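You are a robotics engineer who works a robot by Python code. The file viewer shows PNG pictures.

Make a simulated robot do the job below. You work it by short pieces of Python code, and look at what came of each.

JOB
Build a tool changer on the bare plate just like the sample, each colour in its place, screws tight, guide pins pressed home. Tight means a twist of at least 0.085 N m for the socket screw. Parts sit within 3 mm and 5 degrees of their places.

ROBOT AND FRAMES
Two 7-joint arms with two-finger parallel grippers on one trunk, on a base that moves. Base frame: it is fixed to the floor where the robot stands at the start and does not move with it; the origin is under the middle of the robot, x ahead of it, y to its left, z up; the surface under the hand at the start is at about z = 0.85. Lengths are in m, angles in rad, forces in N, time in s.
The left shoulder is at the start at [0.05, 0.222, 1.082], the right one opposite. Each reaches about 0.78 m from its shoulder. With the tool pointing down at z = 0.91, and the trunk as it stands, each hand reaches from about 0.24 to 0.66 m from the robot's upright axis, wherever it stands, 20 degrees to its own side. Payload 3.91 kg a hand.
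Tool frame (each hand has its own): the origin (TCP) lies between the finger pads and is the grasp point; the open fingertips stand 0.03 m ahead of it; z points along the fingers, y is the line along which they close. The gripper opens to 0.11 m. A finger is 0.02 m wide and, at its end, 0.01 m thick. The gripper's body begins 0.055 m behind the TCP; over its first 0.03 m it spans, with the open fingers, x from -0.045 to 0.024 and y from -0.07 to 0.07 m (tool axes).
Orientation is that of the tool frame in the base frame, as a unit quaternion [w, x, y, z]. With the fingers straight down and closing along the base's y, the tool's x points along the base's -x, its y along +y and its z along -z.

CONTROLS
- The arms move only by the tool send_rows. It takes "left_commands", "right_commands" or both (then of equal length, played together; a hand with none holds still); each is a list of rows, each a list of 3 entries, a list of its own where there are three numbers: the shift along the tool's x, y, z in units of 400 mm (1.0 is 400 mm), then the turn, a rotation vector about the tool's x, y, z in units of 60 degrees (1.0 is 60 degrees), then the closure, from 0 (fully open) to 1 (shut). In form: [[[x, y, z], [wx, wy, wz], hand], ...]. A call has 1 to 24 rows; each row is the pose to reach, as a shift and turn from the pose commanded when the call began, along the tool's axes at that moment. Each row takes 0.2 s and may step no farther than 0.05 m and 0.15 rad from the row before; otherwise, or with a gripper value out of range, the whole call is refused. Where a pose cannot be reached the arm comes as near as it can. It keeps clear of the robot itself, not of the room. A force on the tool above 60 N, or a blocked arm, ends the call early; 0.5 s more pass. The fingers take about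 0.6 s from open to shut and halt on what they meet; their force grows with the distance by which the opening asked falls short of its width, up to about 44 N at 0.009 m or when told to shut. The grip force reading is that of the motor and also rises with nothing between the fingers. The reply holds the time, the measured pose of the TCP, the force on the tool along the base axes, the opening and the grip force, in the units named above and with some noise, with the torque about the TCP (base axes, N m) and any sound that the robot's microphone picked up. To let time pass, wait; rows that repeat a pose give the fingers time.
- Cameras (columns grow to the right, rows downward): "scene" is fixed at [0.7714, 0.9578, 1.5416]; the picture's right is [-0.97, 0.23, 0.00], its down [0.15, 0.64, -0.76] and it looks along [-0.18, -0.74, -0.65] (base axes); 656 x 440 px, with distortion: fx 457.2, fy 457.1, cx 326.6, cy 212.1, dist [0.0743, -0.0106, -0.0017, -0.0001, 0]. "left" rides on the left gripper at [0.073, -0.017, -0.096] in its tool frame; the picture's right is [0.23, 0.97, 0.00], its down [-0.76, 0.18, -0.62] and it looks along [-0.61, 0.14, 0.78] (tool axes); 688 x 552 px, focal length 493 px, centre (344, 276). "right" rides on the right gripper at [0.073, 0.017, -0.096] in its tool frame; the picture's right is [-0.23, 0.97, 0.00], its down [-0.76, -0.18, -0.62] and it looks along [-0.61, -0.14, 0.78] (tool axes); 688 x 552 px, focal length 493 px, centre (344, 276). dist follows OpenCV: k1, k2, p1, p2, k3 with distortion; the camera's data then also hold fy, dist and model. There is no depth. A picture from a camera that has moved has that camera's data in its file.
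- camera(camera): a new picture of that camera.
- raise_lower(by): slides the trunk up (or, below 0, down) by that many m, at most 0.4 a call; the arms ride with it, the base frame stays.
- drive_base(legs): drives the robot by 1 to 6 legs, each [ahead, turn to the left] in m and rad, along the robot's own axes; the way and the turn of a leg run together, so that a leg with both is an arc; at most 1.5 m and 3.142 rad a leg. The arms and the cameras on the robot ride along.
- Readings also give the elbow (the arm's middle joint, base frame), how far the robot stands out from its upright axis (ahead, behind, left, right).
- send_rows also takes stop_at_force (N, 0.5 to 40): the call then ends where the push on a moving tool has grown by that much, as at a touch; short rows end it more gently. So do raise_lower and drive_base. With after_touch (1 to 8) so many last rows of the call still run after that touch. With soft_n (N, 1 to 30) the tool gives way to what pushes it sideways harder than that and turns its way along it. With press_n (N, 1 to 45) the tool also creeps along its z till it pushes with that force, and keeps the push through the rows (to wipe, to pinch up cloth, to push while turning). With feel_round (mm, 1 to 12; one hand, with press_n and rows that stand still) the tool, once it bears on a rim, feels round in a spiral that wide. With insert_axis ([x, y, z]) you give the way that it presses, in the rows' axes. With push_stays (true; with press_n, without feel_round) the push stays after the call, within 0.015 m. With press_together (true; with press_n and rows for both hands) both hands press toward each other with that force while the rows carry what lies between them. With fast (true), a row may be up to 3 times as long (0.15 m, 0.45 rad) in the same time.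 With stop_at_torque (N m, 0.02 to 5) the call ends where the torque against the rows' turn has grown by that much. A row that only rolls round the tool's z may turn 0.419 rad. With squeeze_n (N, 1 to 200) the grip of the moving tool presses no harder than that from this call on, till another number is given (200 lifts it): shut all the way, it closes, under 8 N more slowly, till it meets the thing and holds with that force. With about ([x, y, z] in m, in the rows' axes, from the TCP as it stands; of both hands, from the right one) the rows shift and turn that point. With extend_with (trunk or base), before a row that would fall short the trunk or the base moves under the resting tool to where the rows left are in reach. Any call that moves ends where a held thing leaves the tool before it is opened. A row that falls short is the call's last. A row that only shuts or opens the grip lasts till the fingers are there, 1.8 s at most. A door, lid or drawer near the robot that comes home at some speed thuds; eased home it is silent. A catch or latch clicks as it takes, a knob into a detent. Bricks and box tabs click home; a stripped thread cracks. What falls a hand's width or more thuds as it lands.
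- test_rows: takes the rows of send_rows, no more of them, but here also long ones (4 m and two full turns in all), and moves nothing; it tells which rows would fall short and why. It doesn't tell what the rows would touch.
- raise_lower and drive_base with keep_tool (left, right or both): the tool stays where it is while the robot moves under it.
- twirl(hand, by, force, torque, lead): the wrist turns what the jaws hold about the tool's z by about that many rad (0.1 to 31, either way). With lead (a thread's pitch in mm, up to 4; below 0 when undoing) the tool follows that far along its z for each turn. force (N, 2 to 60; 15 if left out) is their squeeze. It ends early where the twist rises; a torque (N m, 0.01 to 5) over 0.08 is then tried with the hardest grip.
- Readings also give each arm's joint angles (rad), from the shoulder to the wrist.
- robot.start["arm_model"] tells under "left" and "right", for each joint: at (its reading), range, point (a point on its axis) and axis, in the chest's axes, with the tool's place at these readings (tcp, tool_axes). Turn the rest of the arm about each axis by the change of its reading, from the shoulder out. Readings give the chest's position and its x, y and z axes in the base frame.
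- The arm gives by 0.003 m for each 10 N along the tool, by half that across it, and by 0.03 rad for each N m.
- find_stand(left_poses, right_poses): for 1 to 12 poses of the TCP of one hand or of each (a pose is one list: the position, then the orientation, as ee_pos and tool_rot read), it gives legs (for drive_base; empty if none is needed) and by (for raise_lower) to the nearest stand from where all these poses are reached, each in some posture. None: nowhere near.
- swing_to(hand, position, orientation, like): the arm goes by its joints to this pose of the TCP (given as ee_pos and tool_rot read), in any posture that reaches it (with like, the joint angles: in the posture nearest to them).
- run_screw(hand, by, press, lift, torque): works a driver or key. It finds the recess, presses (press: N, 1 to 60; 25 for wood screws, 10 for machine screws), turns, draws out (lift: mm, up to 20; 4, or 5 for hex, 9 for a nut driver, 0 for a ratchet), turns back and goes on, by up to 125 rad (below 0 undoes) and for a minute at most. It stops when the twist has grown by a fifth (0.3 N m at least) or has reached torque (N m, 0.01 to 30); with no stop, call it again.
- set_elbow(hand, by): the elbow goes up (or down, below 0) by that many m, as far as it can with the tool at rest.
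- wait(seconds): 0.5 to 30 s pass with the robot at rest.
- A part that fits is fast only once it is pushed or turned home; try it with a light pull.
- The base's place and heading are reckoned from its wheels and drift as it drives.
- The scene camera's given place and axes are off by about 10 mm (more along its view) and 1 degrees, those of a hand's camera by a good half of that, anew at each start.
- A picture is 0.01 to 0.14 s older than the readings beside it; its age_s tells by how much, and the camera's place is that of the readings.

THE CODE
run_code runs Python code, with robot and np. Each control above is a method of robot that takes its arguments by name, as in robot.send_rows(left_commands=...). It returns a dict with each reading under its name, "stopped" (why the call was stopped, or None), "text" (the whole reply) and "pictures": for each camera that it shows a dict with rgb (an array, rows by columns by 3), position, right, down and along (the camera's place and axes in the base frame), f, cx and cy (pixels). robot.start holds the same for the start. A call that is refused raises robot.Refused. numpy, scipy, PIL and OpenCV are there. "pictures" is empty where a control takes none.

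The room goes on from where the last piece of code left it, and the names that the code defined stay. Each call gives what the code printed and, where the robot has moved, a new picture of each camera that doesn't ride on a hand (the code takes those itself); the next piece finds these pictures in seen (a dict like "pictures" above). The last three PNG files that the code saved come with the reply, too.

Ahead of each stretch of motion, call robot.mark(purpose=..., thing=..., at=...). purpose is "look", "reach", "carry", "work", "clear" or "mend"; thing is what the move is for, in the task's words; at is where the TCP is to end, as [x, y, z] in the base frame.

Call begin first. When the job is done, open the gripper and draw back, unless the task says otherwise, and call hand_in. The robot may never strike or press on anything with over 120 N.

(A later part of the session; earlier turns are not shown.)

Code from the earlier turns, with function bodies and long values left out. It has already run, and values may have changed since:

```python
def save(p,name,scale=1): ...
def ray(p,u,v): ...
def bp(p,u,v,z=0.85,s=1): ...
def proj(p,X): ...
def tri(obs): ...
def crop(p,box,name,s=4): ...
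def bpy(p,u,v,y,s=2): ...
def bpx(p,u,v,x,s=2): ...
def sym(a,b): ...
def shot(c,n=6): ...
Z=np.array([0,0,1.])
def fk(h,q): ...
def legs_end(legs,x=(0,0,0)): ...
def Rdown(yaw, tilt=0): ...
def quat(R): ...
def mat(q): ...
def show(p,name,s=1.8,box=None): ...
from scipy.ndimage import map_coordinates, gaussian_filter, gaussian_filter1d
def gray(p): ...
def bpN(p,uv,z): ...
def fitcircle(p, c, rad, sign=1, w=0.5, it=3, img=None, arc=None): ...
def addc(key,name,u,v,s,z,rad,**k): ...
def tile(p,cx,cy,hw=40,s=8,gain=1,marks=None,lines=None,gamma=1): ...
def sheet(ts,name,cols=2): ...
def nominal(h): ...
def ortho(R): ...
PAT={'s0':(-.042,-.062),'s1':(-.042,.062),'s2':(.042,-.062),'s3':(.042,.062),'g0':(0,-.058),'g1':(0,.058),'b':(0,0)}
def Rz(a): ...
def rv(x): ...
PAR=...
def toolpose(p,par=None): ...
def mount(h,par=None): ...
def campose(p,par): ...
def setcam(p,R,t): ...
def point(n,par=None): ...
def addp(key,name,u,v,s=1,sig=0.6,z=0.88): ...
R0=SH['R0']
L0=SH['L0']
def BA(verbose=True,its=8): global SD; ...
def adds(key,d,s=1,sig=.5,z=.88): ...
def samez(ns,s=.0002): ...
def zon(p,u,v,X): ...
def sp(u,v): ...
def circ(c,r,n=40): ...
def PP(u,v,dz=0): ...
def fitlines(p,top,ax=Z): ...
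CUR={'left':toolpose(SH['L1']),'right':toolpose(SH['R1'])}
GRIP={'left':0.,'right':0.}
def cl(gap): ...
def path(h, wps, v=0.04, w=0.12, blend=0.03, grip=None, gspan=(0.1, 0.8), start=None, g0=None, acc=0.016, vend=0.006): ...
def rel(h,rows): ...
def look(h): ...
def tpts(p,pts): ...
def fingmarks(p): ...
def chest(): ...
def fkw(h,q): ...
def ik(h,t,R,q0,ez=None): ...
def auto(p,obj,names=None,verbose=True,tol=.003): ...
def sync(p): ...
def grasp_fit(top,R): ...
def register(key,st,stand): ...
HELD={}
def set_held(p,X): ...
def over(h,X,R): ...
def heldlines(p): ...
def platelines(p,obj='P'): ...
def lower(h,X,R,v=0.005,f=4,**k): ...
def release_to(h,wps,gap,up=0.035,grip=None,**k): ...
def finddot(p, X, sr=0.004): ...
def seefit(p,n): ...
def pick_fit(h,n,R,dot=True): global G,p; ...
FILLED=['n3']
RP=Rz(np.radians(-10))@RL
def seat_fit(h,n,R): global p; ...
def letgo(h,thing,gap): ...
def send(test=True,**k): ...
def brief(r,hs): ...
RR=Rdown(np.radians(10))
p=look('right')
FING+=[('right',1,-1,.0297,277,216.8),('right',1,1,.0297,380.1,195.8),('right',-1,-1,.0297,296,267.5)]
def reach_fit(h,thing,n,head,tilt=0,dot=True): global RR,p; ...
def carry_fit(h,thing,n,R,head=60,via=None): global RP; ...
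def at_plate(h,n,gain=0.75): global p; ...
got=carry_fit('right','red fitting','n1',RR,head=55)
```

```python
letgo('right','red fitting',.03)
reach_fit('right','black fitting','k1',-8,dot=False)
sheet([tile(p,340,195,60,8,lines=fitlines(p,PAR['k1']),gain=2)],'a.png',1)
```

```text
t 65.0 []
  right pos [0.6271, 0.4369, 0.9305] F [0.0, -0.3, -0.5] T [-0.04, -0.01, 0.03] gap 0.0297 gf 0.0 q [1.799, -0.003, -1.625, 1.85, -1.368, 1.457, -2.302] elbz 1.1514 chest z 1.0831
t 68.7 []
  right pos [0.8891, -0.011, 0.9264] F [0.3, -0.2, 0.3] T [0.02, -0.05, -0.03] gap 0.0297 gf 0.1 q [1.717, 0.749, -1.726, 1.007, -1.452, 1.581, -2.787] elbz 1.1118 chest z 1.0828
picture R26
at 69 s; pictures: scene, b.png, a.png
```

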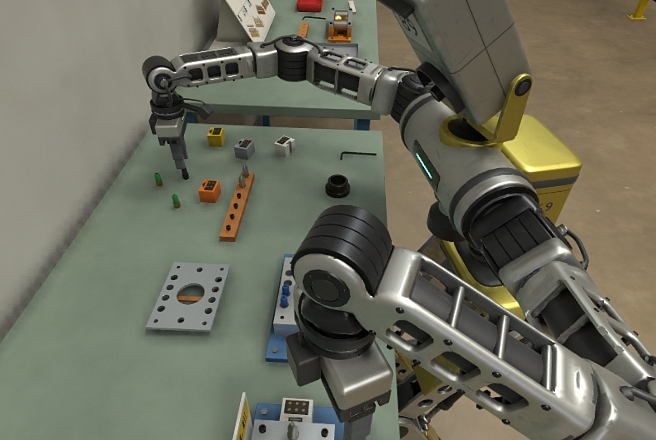

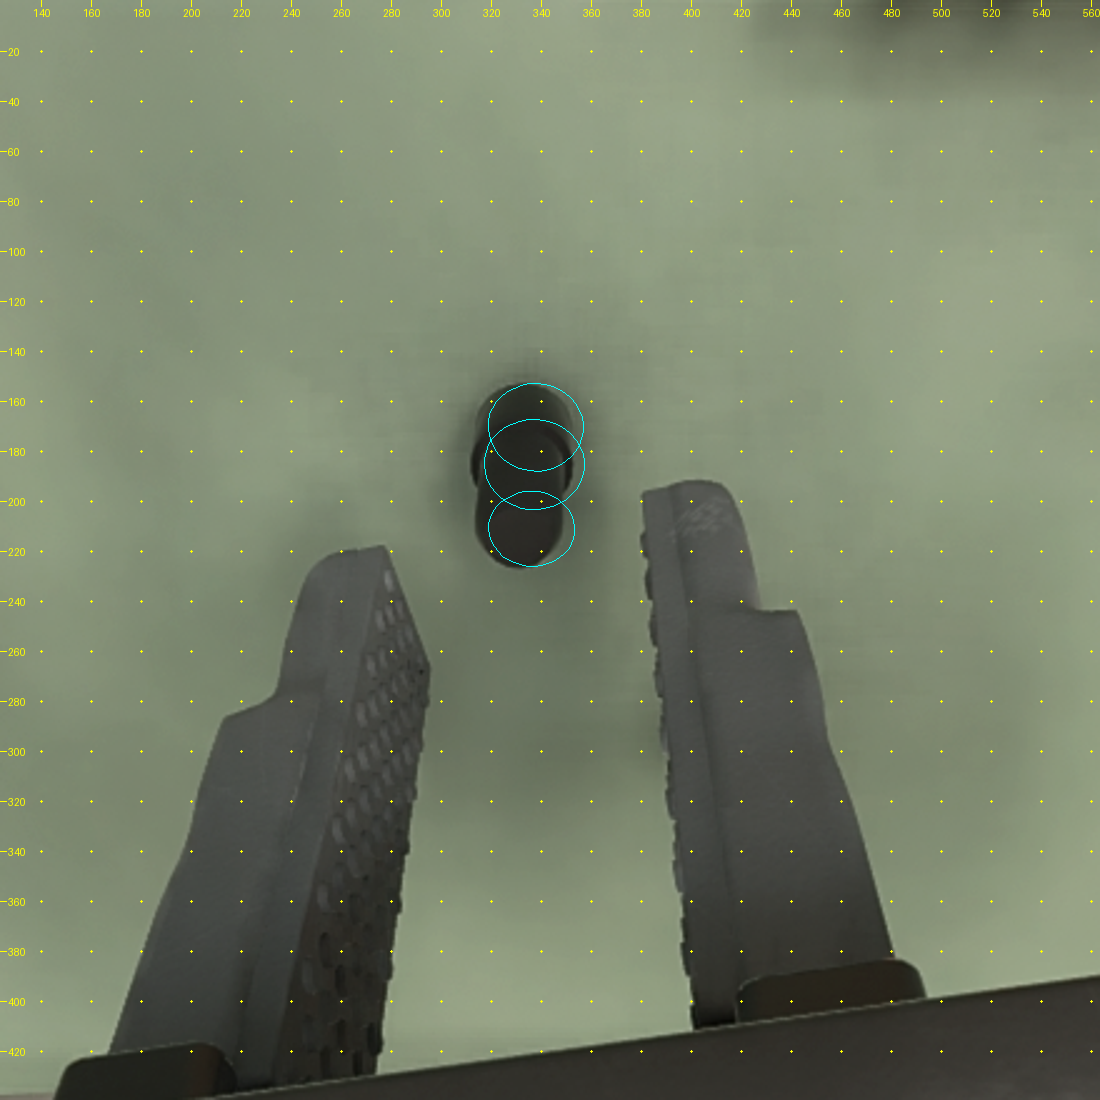

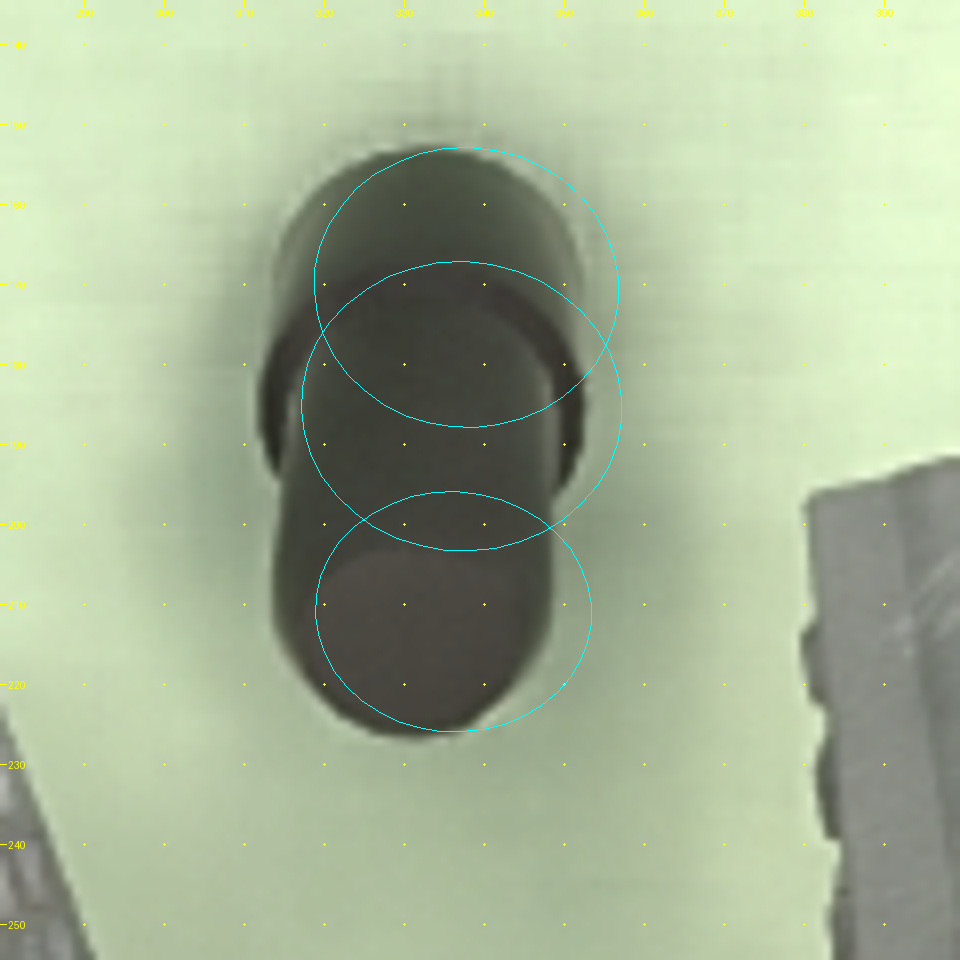

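```python
adds(p['key'],dict(k1=(330.9,214.8)));BA(False);sync(p)
pick_fit('right','k1',RR,dot=False)
sheet([tile(p,337,230,60,8,lines=fitlines(p,PAR['k1']),marks=proj(p,PAR['k1']),gain=2.3)],'a.png',1);print(proj(p,PAR['k1']))
```

```text
sync [ 0.8894 -0.0108  0.9265] aim was [ 0.89   -0.0114  0.9269] rot diff [-0.0026  0.0006 -0.0017]
t 70.9 []
  right pos [0.8903, -0.0137, 0.8993] F [0.0, -0.4, -1.4] T [0.0, 0.01, 0.01] gap 0.0112 gf 19.9 q [1.667, 0.754, -1.73, 1.009, -1.464, 1.529, -2.789] elbz 1.1021 chest z 1.0828
picture R27
auto C []
[[335.8983 257.3811]]
at 71 s; pictures: scene, a.png
```

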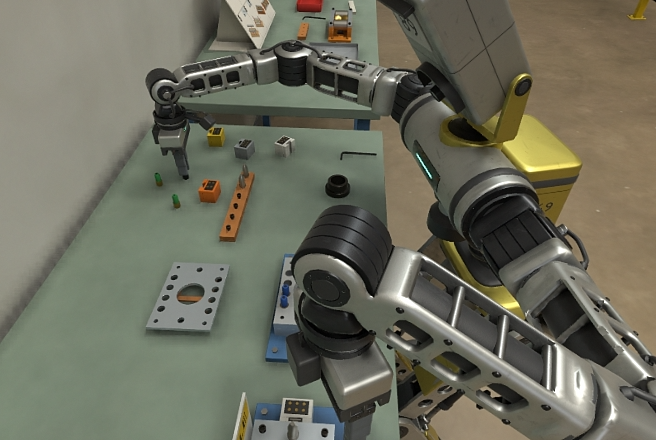

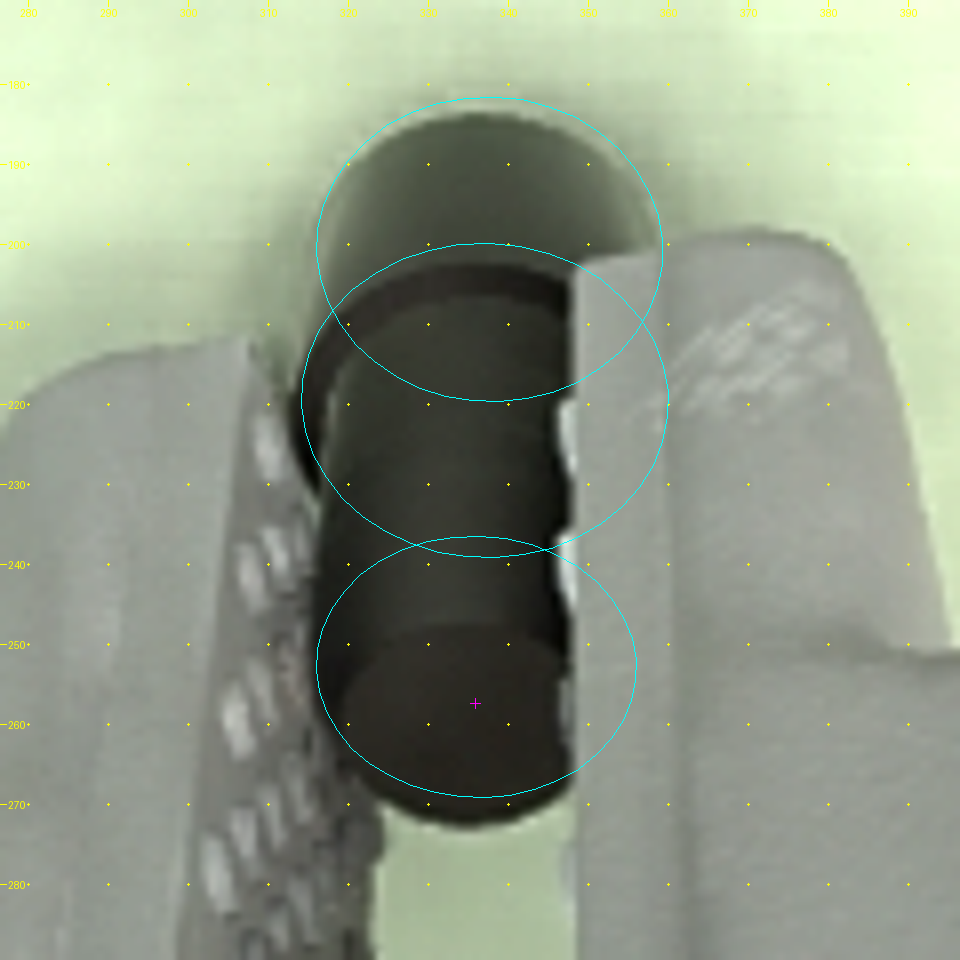

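```python
FING+=[('right',1,-1,.0112,307.6,211.3),('right',1,1,.0112,348,202)]
set_held(p,bp(p,335,260.2,PAR['k1'][2])-0.032*Z)
got=carry_fit('right','black fitting','f1',RR,head=55)
if len(got)>=4 and seat_fit('right','f1',RP):
    letgo('right','black fitting',.03)
    reach_fit('right','green fitting','g1',3)
```

```text
held point in tool [0.0002 0.0002 0.0487]
t 74.4 []
  right pos [0.7097, 0.4138, 0.9538] F [-1.1, -0.7, -1.2] T [-0.03, 0.04, 0.0] gap 0.0112 gf 19.0 q [1.803, 0.082, -1.609, 1.634, -1.342, 1.543, -2.597] elbz 1.146 chest z 1.0831
picture R28
['s1', 's2', 's3', 'g1', 'b', 'f0']
sync [0.7096 0.4135 0.9538] aim was [0.7078 0.4137 0.9534] rot diff [-0.0049  0.0006  0.0025]
offset [ 0.0018 -0.0004  0.0104]
t 75.9 []
  right pos [0.7075, 0.4137, 0.9321] F [0.0, 0.2, 0.1] T [-0.01, 0.03, -0.01] gap 0.0112 gf 19.4 q [1.768, 0.082, -1.641, 1.656, -1.381, 1.506, -2.58] elbz 1.1392 chest z 1.0831
target [0.7078 0.4137 0.9316]
picture R29
['s1', 's2', 's3', 'g1', 'b', 'f0']
sync [0.7072 0.4136 0.932 ] aim was [0.7078 0.4137 0.9316] rot diff [-0.005  -0.0022  0.0015]
offset [-0.0005 -0.0003 -0.0114]
t 76.5 []
  right pos [0.7075, 0.4138, 0.9321] F [-0.6, 0.7, -1.0] T [-0.03, -0.02, 0.02] gap 0.0296 gf 0.0 q [1.766, 0.082, -1.641, 1.656, -1.381, 1.506, -2.58] elbz 1.1392 chest z 1.0831
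t 79.5 []
  right pos [0.9109, 0.093, 0.9261] F [-0.2, 0.5, -0.1] T [0.0, 0.0, 0.03] gap 0.0296 gf 0.0 q [1.705, 0.545, -1.717, 1.002, -1.433, 1.571, -2.78] elbz 1.117 chest z 1.0824
picture R30
dot 47 [ 0.  -0.3  0. ] d 5.21 res 0.03
sync [0.9106 0.0933 0.9256] aim was [0.9098 0.0936 0.9268] rot diff [-0.0012  0.0034 -0.0031]
at 80 s; pictures: scene, a.png, b.png
```

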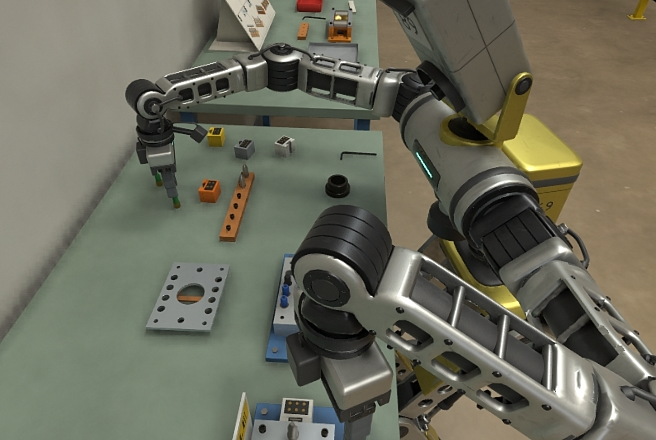

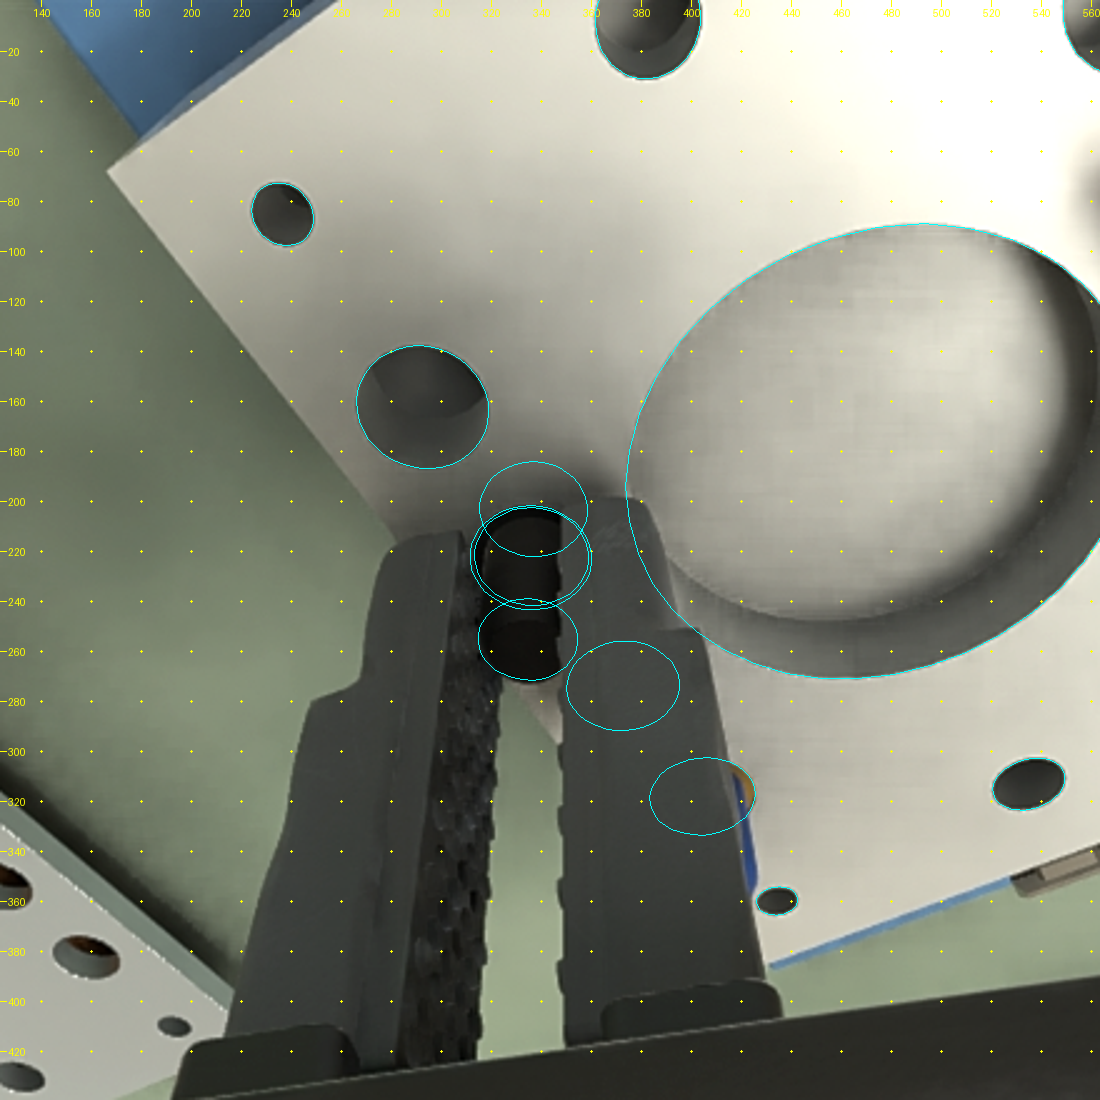

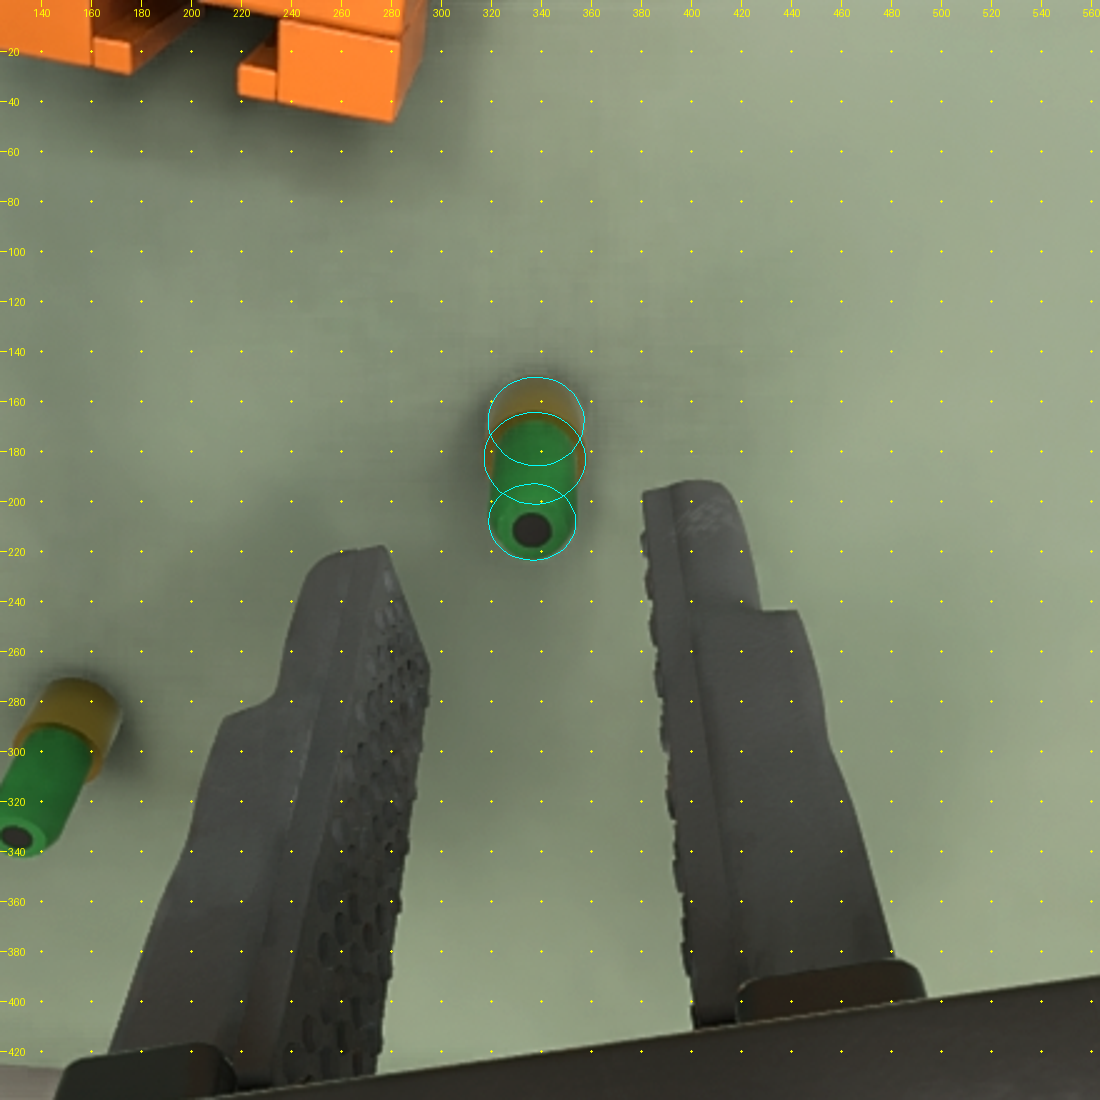

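```python
at_plate.__defaults__=(0.65,)
seefit(p,'g2')
pick_fit('right','g1',RR)
got=carry_fit('right','green fitting','n0',RR,head=55)
if len(got)>=4 and seat_fit('right','n0',RP):
    letgo('right','green fitting',.03)
    reach_fit('right','green fitting','g2',-10,12)
```

```text
dot 47 [-0.3  0.5  0. ] d 5.11 res 0.04
t 82.0 []
  right pos [0.9094, 0.0935, 0.8999] F [0.3, 0.8, 0.0] T [0.02, -0.02, -0.02] gap 0.0106 gf 19.2 q [1.66, 0.553, -1.726, 1.018, -1.45, 1.522, -2.772] elbz 1.105 chest z 1.0824
picture R31
auto C []
dot 19 [0.5 0.2 0. ] d 5.19 res 0.03
Traceback (most recent call last):
  File "code33", line 4, in <module>
    pick_fit('right','g1',RR)
    ~~~~~~~~^^^^^^^^^^^^^^^^^
  File "code23", line 9, in pick_fit
    if dot: set_held(p,finddot(p,PAR[n],.002)-0.032*Z)
                       ~~~~~~~^^^^^^^^^^^^^^^
  File "code22", line 14, in finddot
    assert best[0]>20 and abs(f[1]*2-.0052)<.0008 and f[2]<.15
           ^^^^^^^^^^^^^^^^^^^^^^^^^^^^^^^^^^^^^^^^^^^^^^^^^^^
AssertionError
at 82 s; pictures: scene
```

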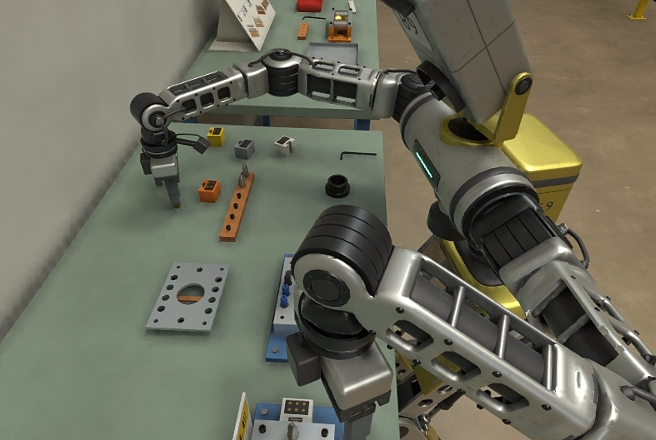

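```python
def finddot(p,X,sr=0.004):
    img=p['rgb'].astype(np.float32);img=img.max(2)-img.min(2);best=None
    for dx in np.arange(-sr,sr+1e-6,.0005):
        for dy in np.arange(-sr,sr+1e-6,.0005):
            c=X+[dx,dy,0];a=proj(p,circ(c,.0015,12));b=proj(p,circ(c,.0035,12))
            s=map_coordinates(img,b[:,::-1].T,order=1).mean()-map_coordinates(img,a[:,::-1].T,order=1).mean()
            if best is None or s>best[0]: best=(s,c)
    f=fitcircle(p,best[1],.0026,img=img,w=.4);print('dot',round(float(best[0])),np.round((f[0]-X)*1e3,1),'d',round(f[1]*2e3,2),'res',round(f[2],2))
    assert best[0]>8 and abs(f[1]*2-.0052)<.0005 and f[2]<.1
    return f[0]
set_held(p,finddot(p,PAR['g1'],.002)-0.032*Z)
got=carry_fit('right','green fitting','n0',RR,head=55)
if len(got)>=4 and seat_fit('right','n0',RP):
    letgo('right','green fitting',.03)
    reach_fit('right','green fitting','g2',-10,12)
```

```text
dot 19 [0.5 0.2 0. ] d 5.19 res 0.03
held point in tool [-0.001   0.0001  0.0491]
t 85.2 []
  right pos [0.6182, 0.4138, 0.9555] F [0.6, -0.6, -0.3] T [-0.01, 0.0, -0.02] gap 0.0106 gf 19.1 q [1.861, 0.075, -1.585, 1.936, -1.3, 1.478, -2.295] elbz 1.1677 chest z 1.0818
picture R32
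['s0', 's1', 's2', 'g0', 'f0']
sync [0.6187 0.4143 0.9548] aim was [0.6197 0.4142 0.9538] rot diff [-0.0014 -0.0021  0.0031]
offset [-0.0008  0.      0.011 ]
t 86.8 []
  right pos [0.6198, 0.4131, 0.9331] F [0.2, -0.4, -0.8] T [-0.03, -0.01, 0.02] gap 0.0106 gf 19.8 q [1.822, 0.072, -1.628, 1.948, -1.353, 1.443, -2.285] elbz 1.1548 chest z 1.0818
target [0.6197 0.4142 0.932 ]
picture R33
['s0', 's2', 'g0', 'f0']
sync [0.6198 0.414  0.9327] aim was [0.6197 0.4142 0.932 ] rot diff [ 0.0002 -0.0015  0.0019]
offset [ 0.0002 -0.0002 -0.0111]
t 87.4 []
  right pos [0.6198, 0.4132, 0.933] F [-0.1, -0.6, 1.0] T [0.02, -0.02, -0.03] gap 0.0296 gf 0.0 q [1.822, 0.072, -1.63, 1.948, -1.354, 1.443, -2.285] elbz 1.1548 chest z 1.0818
t 91.2 []
  right pos [0.946, 0.0022, 0.9269] F [-0.9, 0.1, -0.1] T [0.03, -0.01, -0.04] gap 0.0296 gf 0.0 q [1.681, 0.663, -1.688, 0.922, -1.553, 1.389, -2.744] elbz 1.1076 chest z 1.0821
picture R34
dot 41 [ 0.4 -0.5  0. ] d 5.23 res 0.03
sync [0.9457 0.0028 0.9256] aim was [0.9461 0.0026 0.9263] rot diff [-0.     -0.0006  0.0014]
at 91 s; pictures: scene, a.png, b.png
```

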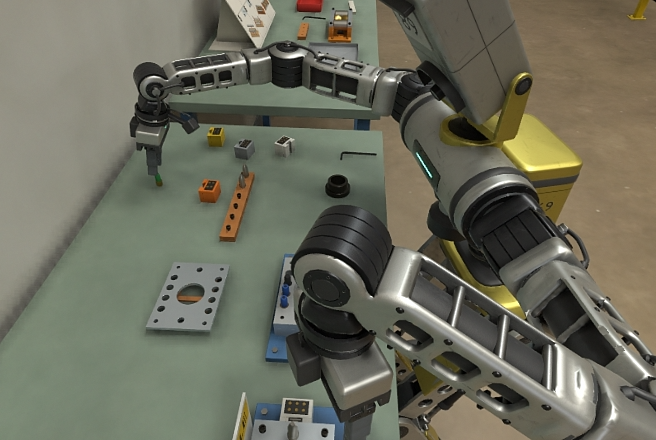

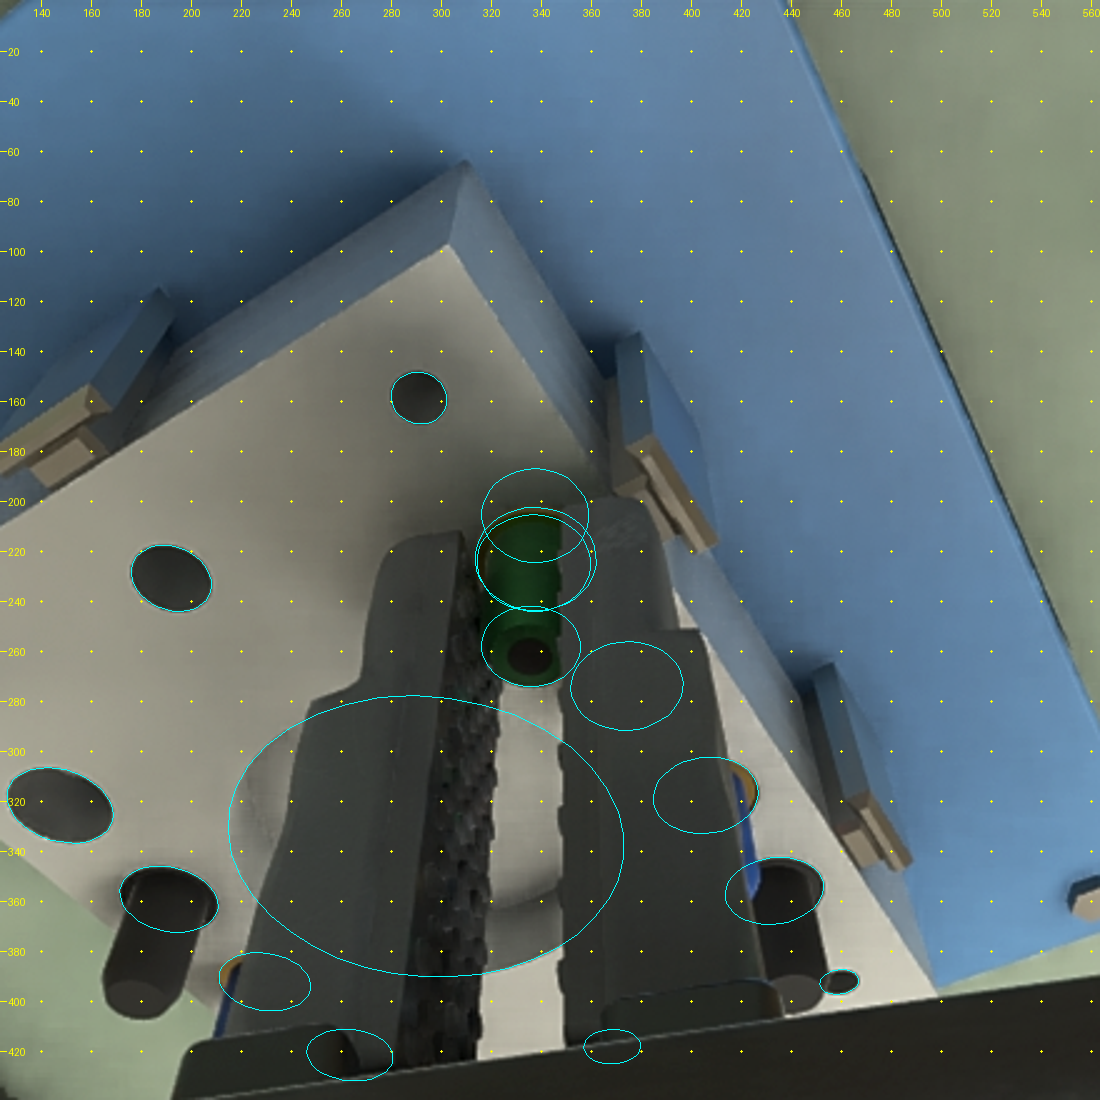

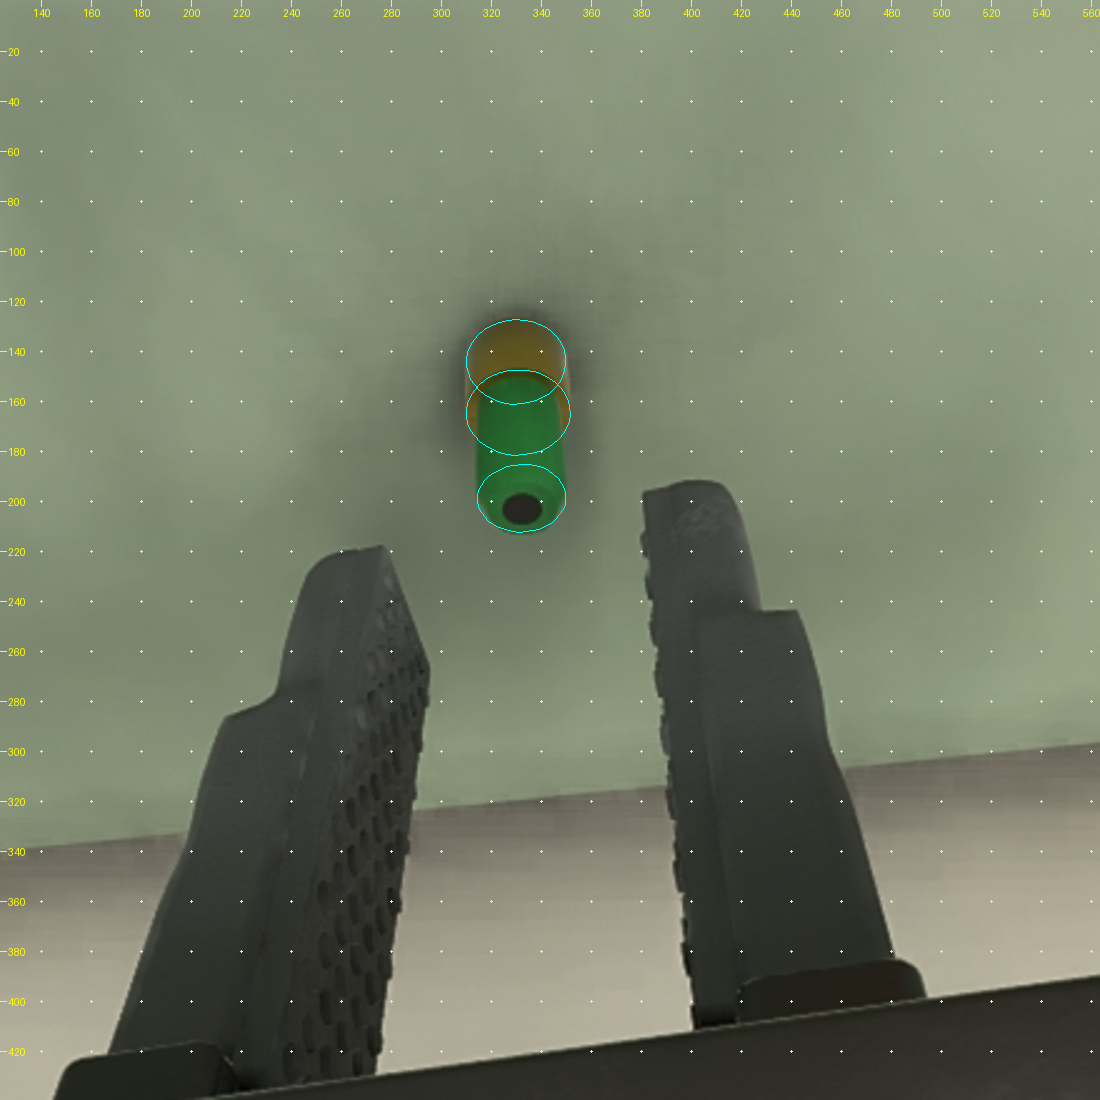

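```python
pick_fit('right','g2',RR)
got=carry_fit('right','green fitting','f0',RR,head=58)
if len(got)>=3: print(seat_fit('right','f0',RP))
RT=np.array([0.541,0.11,0.8785])
def ringlines(p,c): return [proj(p,circ(c-d*Z,r)) for d,r in ((0,.0235),(0,.0175),(.016,.03),(.028,.03))]
sheet([tile(R0,645,160,50,6,2.5,lines=ringlines(R0,RT)),tile(L0,198,250,50,6,2.5,lines=ringlines(L0,RT))],'b.png')
```

```text
t 93.5 []
  right pos [0.9458, 0.0031, 0.9004] F [-0.2, 0.3, -0.2] T [-0.01, 0.01, 0.07] gap 0.011 gf 20.1 q [1.632, 0.67, -1.693, 0.93, -1.566, 1.337, -2.735] elbz 1.0948 chest z 1.0821
picture R35
auto C []
dot 11 [ 1.6 -0.3  0. ] d 5.27 res 0.06
held point in tool [ 0.0036 -0.0002  0.0493]
t 97.1 []
  right pos [0.6967, 0.3852, 0.9537] F [-0.7, 0.2, 0.1] T [0.0, 0.03, -0.05] gap 0.011 gf 20.5 q [1.81, 0.298, -1.609, 1.929, -1.457, 1.351, -2.55] elbz 1.1501 chest z 1.0816
picture R36
['s2', 'g0', 'g1', 'b']
sync [0.697  0.3857 0.9541] aim was [0.6969 0.3851 0.9538] rot diff [-0.0044  0.0036 -0.0031]
offset [-0.0001  0.0004  0.0102]
t 98.6 ["stopped in row 5 (right hand): the force on the tool changed by as much as was asked; the commanded pose now lies on the row's line, as far along as the tool got"]
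  right pos [0.6976, 0.3852, 0.9442] F [-0.7, 0.4, -0.5] T [-0.01, -0.04, -0.01] gap 0.011 gf 21.0 q [1.792, 0.3, -1.623, 1.937, -1.484, 1.337, -2.545] elbz 1.1441 chest z 1.0816
target [0.6969 0.3851 0.9321]
picture R37
['s2', 'g0', 'g1', 'b']
sync [0.6973 0.385  0.9441] aim was [0.6976 0.3852 0.9442] rot diff [-0.0031  0.0014 -0.004 ]
offset [ 0.0003 -0.0002  0.0001]
False
at 99 s; pictures: scene, a.png, b.png
```

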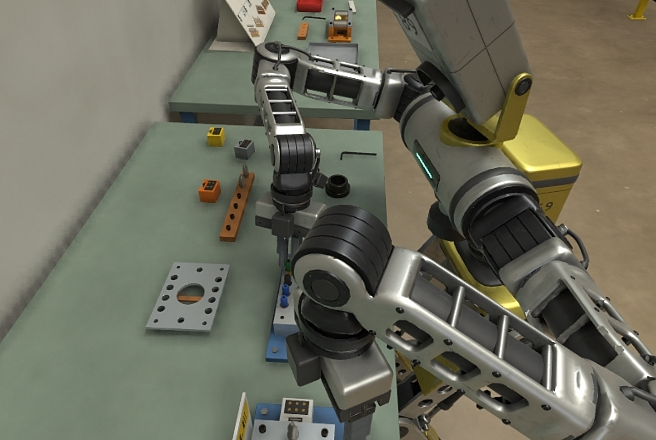

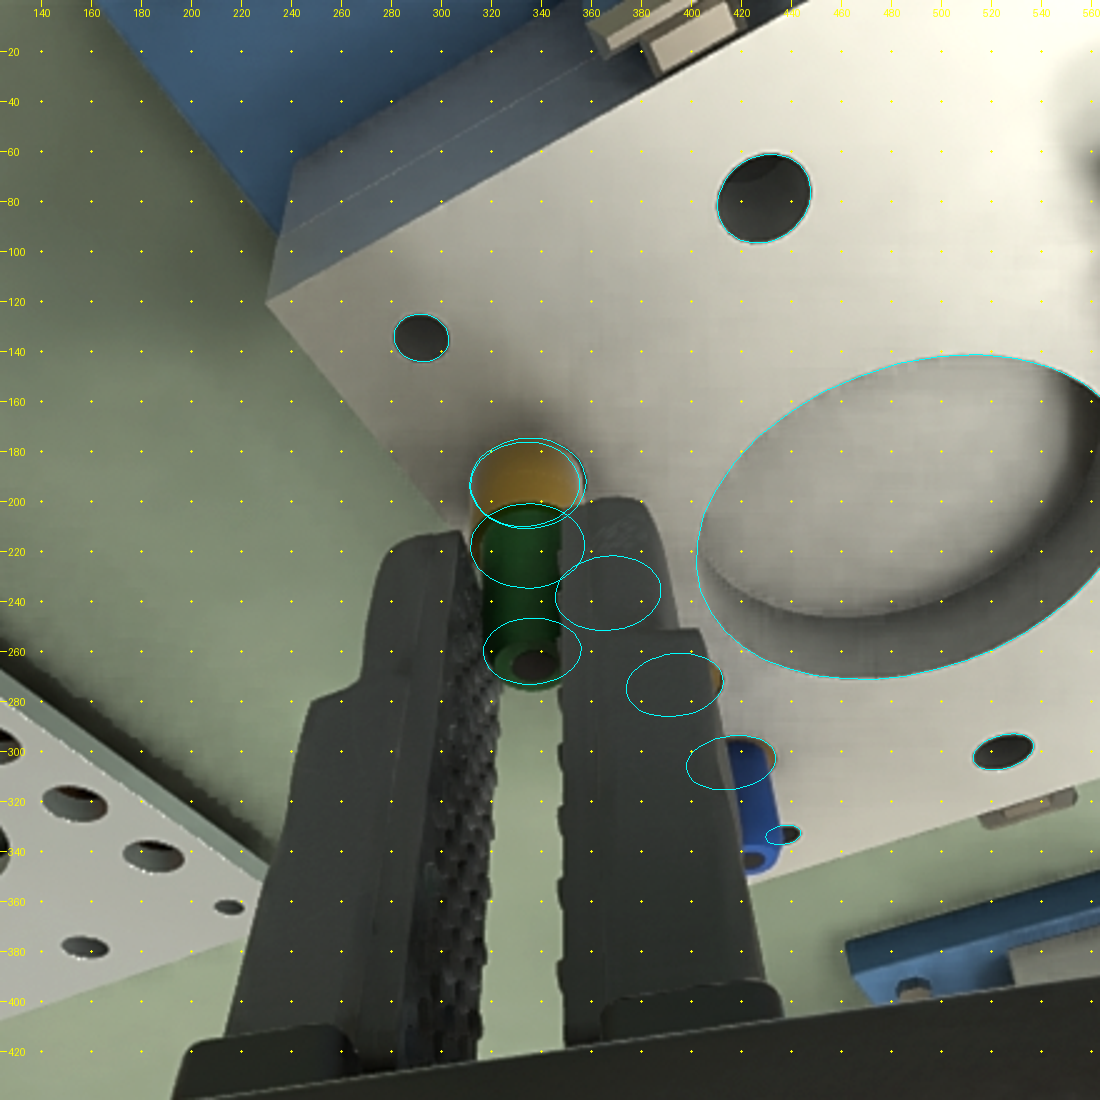

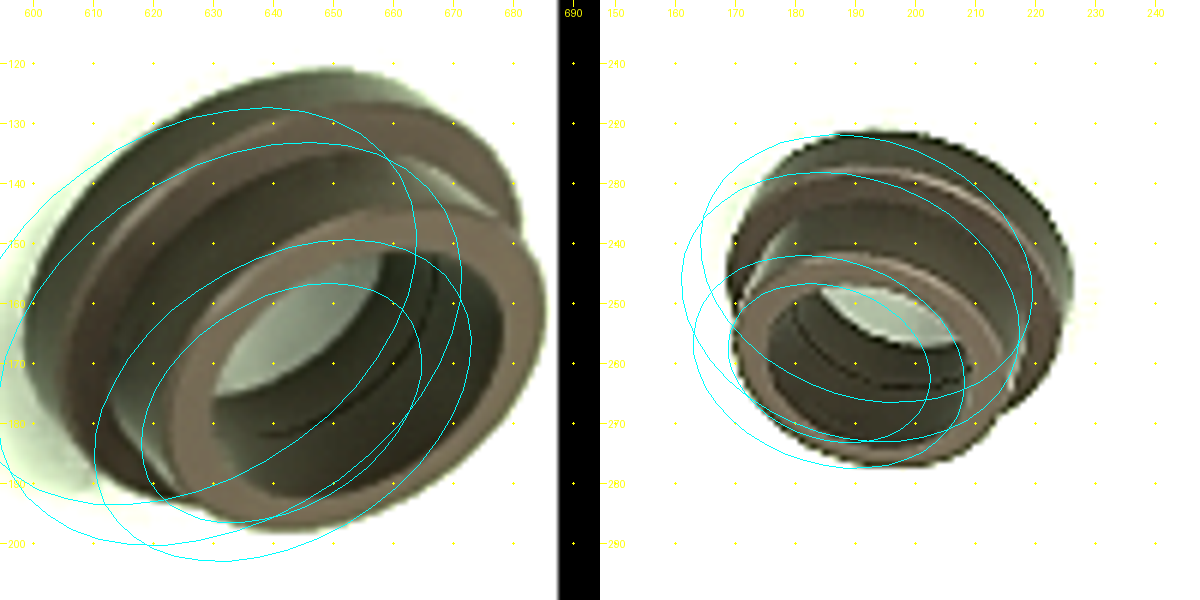

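```python
def nudge_lower(h,d,dz,f=4,v=.004):
    R,t=CUR[h];t=t+d;n=int(np.ceil(dz/v))
    return send(**{h:[(t+.0003*Z,R,GRIP[h])]+[(t-Z*z,R,GRIP[h]) for z in np.linspace(0,dz,n+1)[1:]]},stop_at_force=f)
nudge_lower('right',np.array([-.00045,.00025,0]),.012)
at_plate('right','f0')
adds('R0',dict(ring=(654.2,171)));adds('L0',dict(ring=(193.6,259.8)));adds('S0',dict(ring=((1039+650+.5)/5-.5,(347+550+.5)/5-.5)),sig=1)
BA();print(PAR['ring'])
```

```text
t 99.8 []
  right pos [0.6973, 0.3841, 0.9327] F [0.6, 3.8, 1.5] T [0.08, 0.0, -0.05] gap 0.011 gf 20.0 q [1.772, 0.305, -1.641, 1.948, -1.515, 1.316, -2.543] elbz 1.135 chest z 1.0816
picture R38
['s2', 'g0', 'g1', 'b']
sync [0.6971 0.3847 0.933 ] aim was [0.6969 0.3853 0.9321] rot diff [ 0.0022 -0.0004  0.0032]
offset [ 0.0002 -0.0002 -0.0108]
res {'R32': 0.28, 'R33': 0.12, 'R34': 0.07, 'R36': 0.23, 'R37': 0.28, 'R38': 0.19} fing 0.57 bad []
mleft [-3.9 -0.6  9.  -3.2 -2.2  3.1] +- [0.2 0.2 0.6 0.9 1.1 0.9]
mright [ 7.6  5.2 -1.4  3.4 12.   3.6] +- [0.2 0.1 0.6 0.7 0.7 0.8]
fing [ 9.8 30.4  0.7] +- [0.1 0.6 0.1]
P [ 670.9  437.3  894.8 -294.6] +- [0.2 0.2 0.6 0.8]
[0.5364 0.1183 0.8806]
at 100 s; pictures: scene, a.png
```

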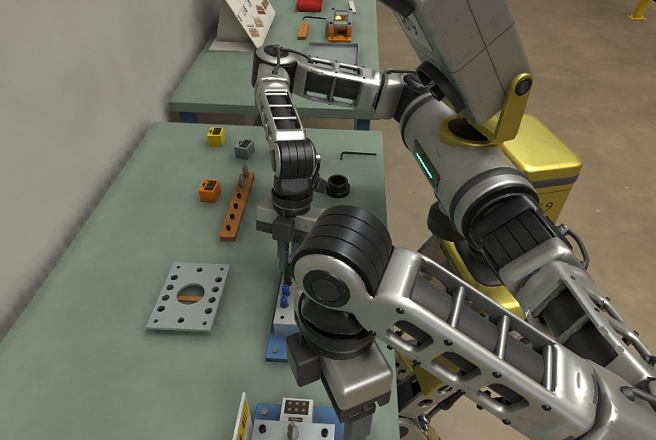

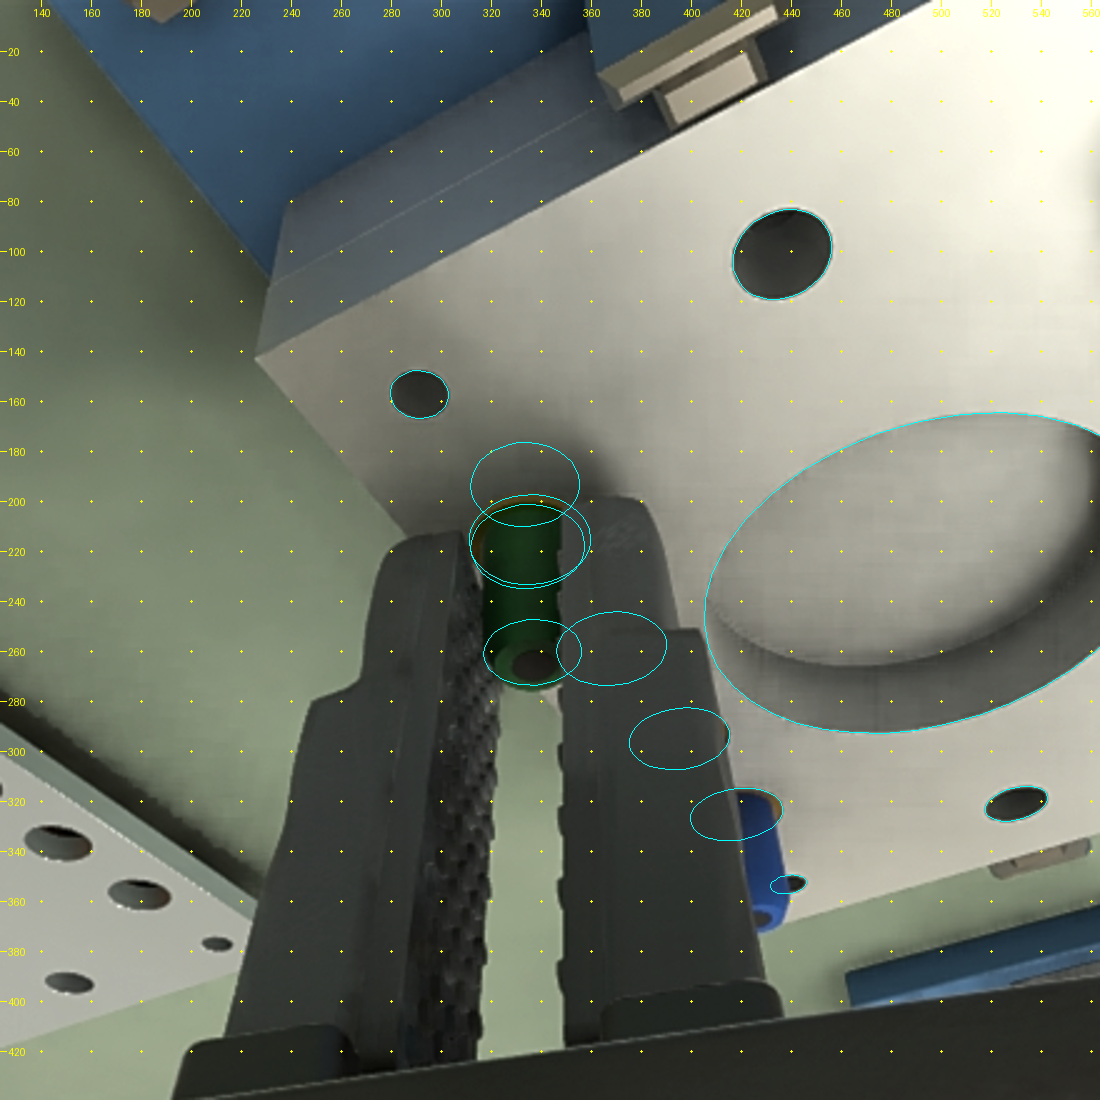

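```python
FILLED.append('f0')
letgo('right','green fitting',.03)
RR=Rdown(np.radians(-10),np.radians(-22))
def grasp_ring(R): return PAR['ring']-0.005*Z-R@[0,0,0.025]
G=grasp_ring(RR)
robot.mark(purpose="reach",thing="lock ring",at=G.tolist())
send(right=path('right',[(CUR['right'][1]+.055*Z,CUR['right'][0]),(np.array([.61,.19,.985]),Rdown(np.radians(8),np.radians(-17))),(G+.06*Z,RR),(G+.03*Z,RR)],blend=.04,v=.045,grip=cl(.068),gspan=(.3,.8)))
p=look('right')
sheet([tile(p,344,200,130,4.5,lines=ringlines(p,PAR['ring']),gain=1.8)],'a.png',1)
```

```text
t 100.3 []
  right pos [0.6947, 0.3833, 0.9309] F [0.1, -0.5, 0.8] T [0.02, 0.0, -0.03] gap 0.0299 gf 0.1 q [1.77, 0.307, -1.642, 1.955, -1.518, 1.314, -2.539] elbz 1.139 chest z 1.0816
t 104.0 []
  right pos [0.5447, 0.1168, 0.9286] F [0.8, 0.0, -1.6] T [-0.02, 0.0, 0.02] gap 0.0678 gf 0.1 q [1.854, 1.306, -1.766, 2.447, -1.101, 1.679, -1.852] elbz 1.106 chest z 1.0817
picture R39
at 104 s; pictures: scene, a.png
```

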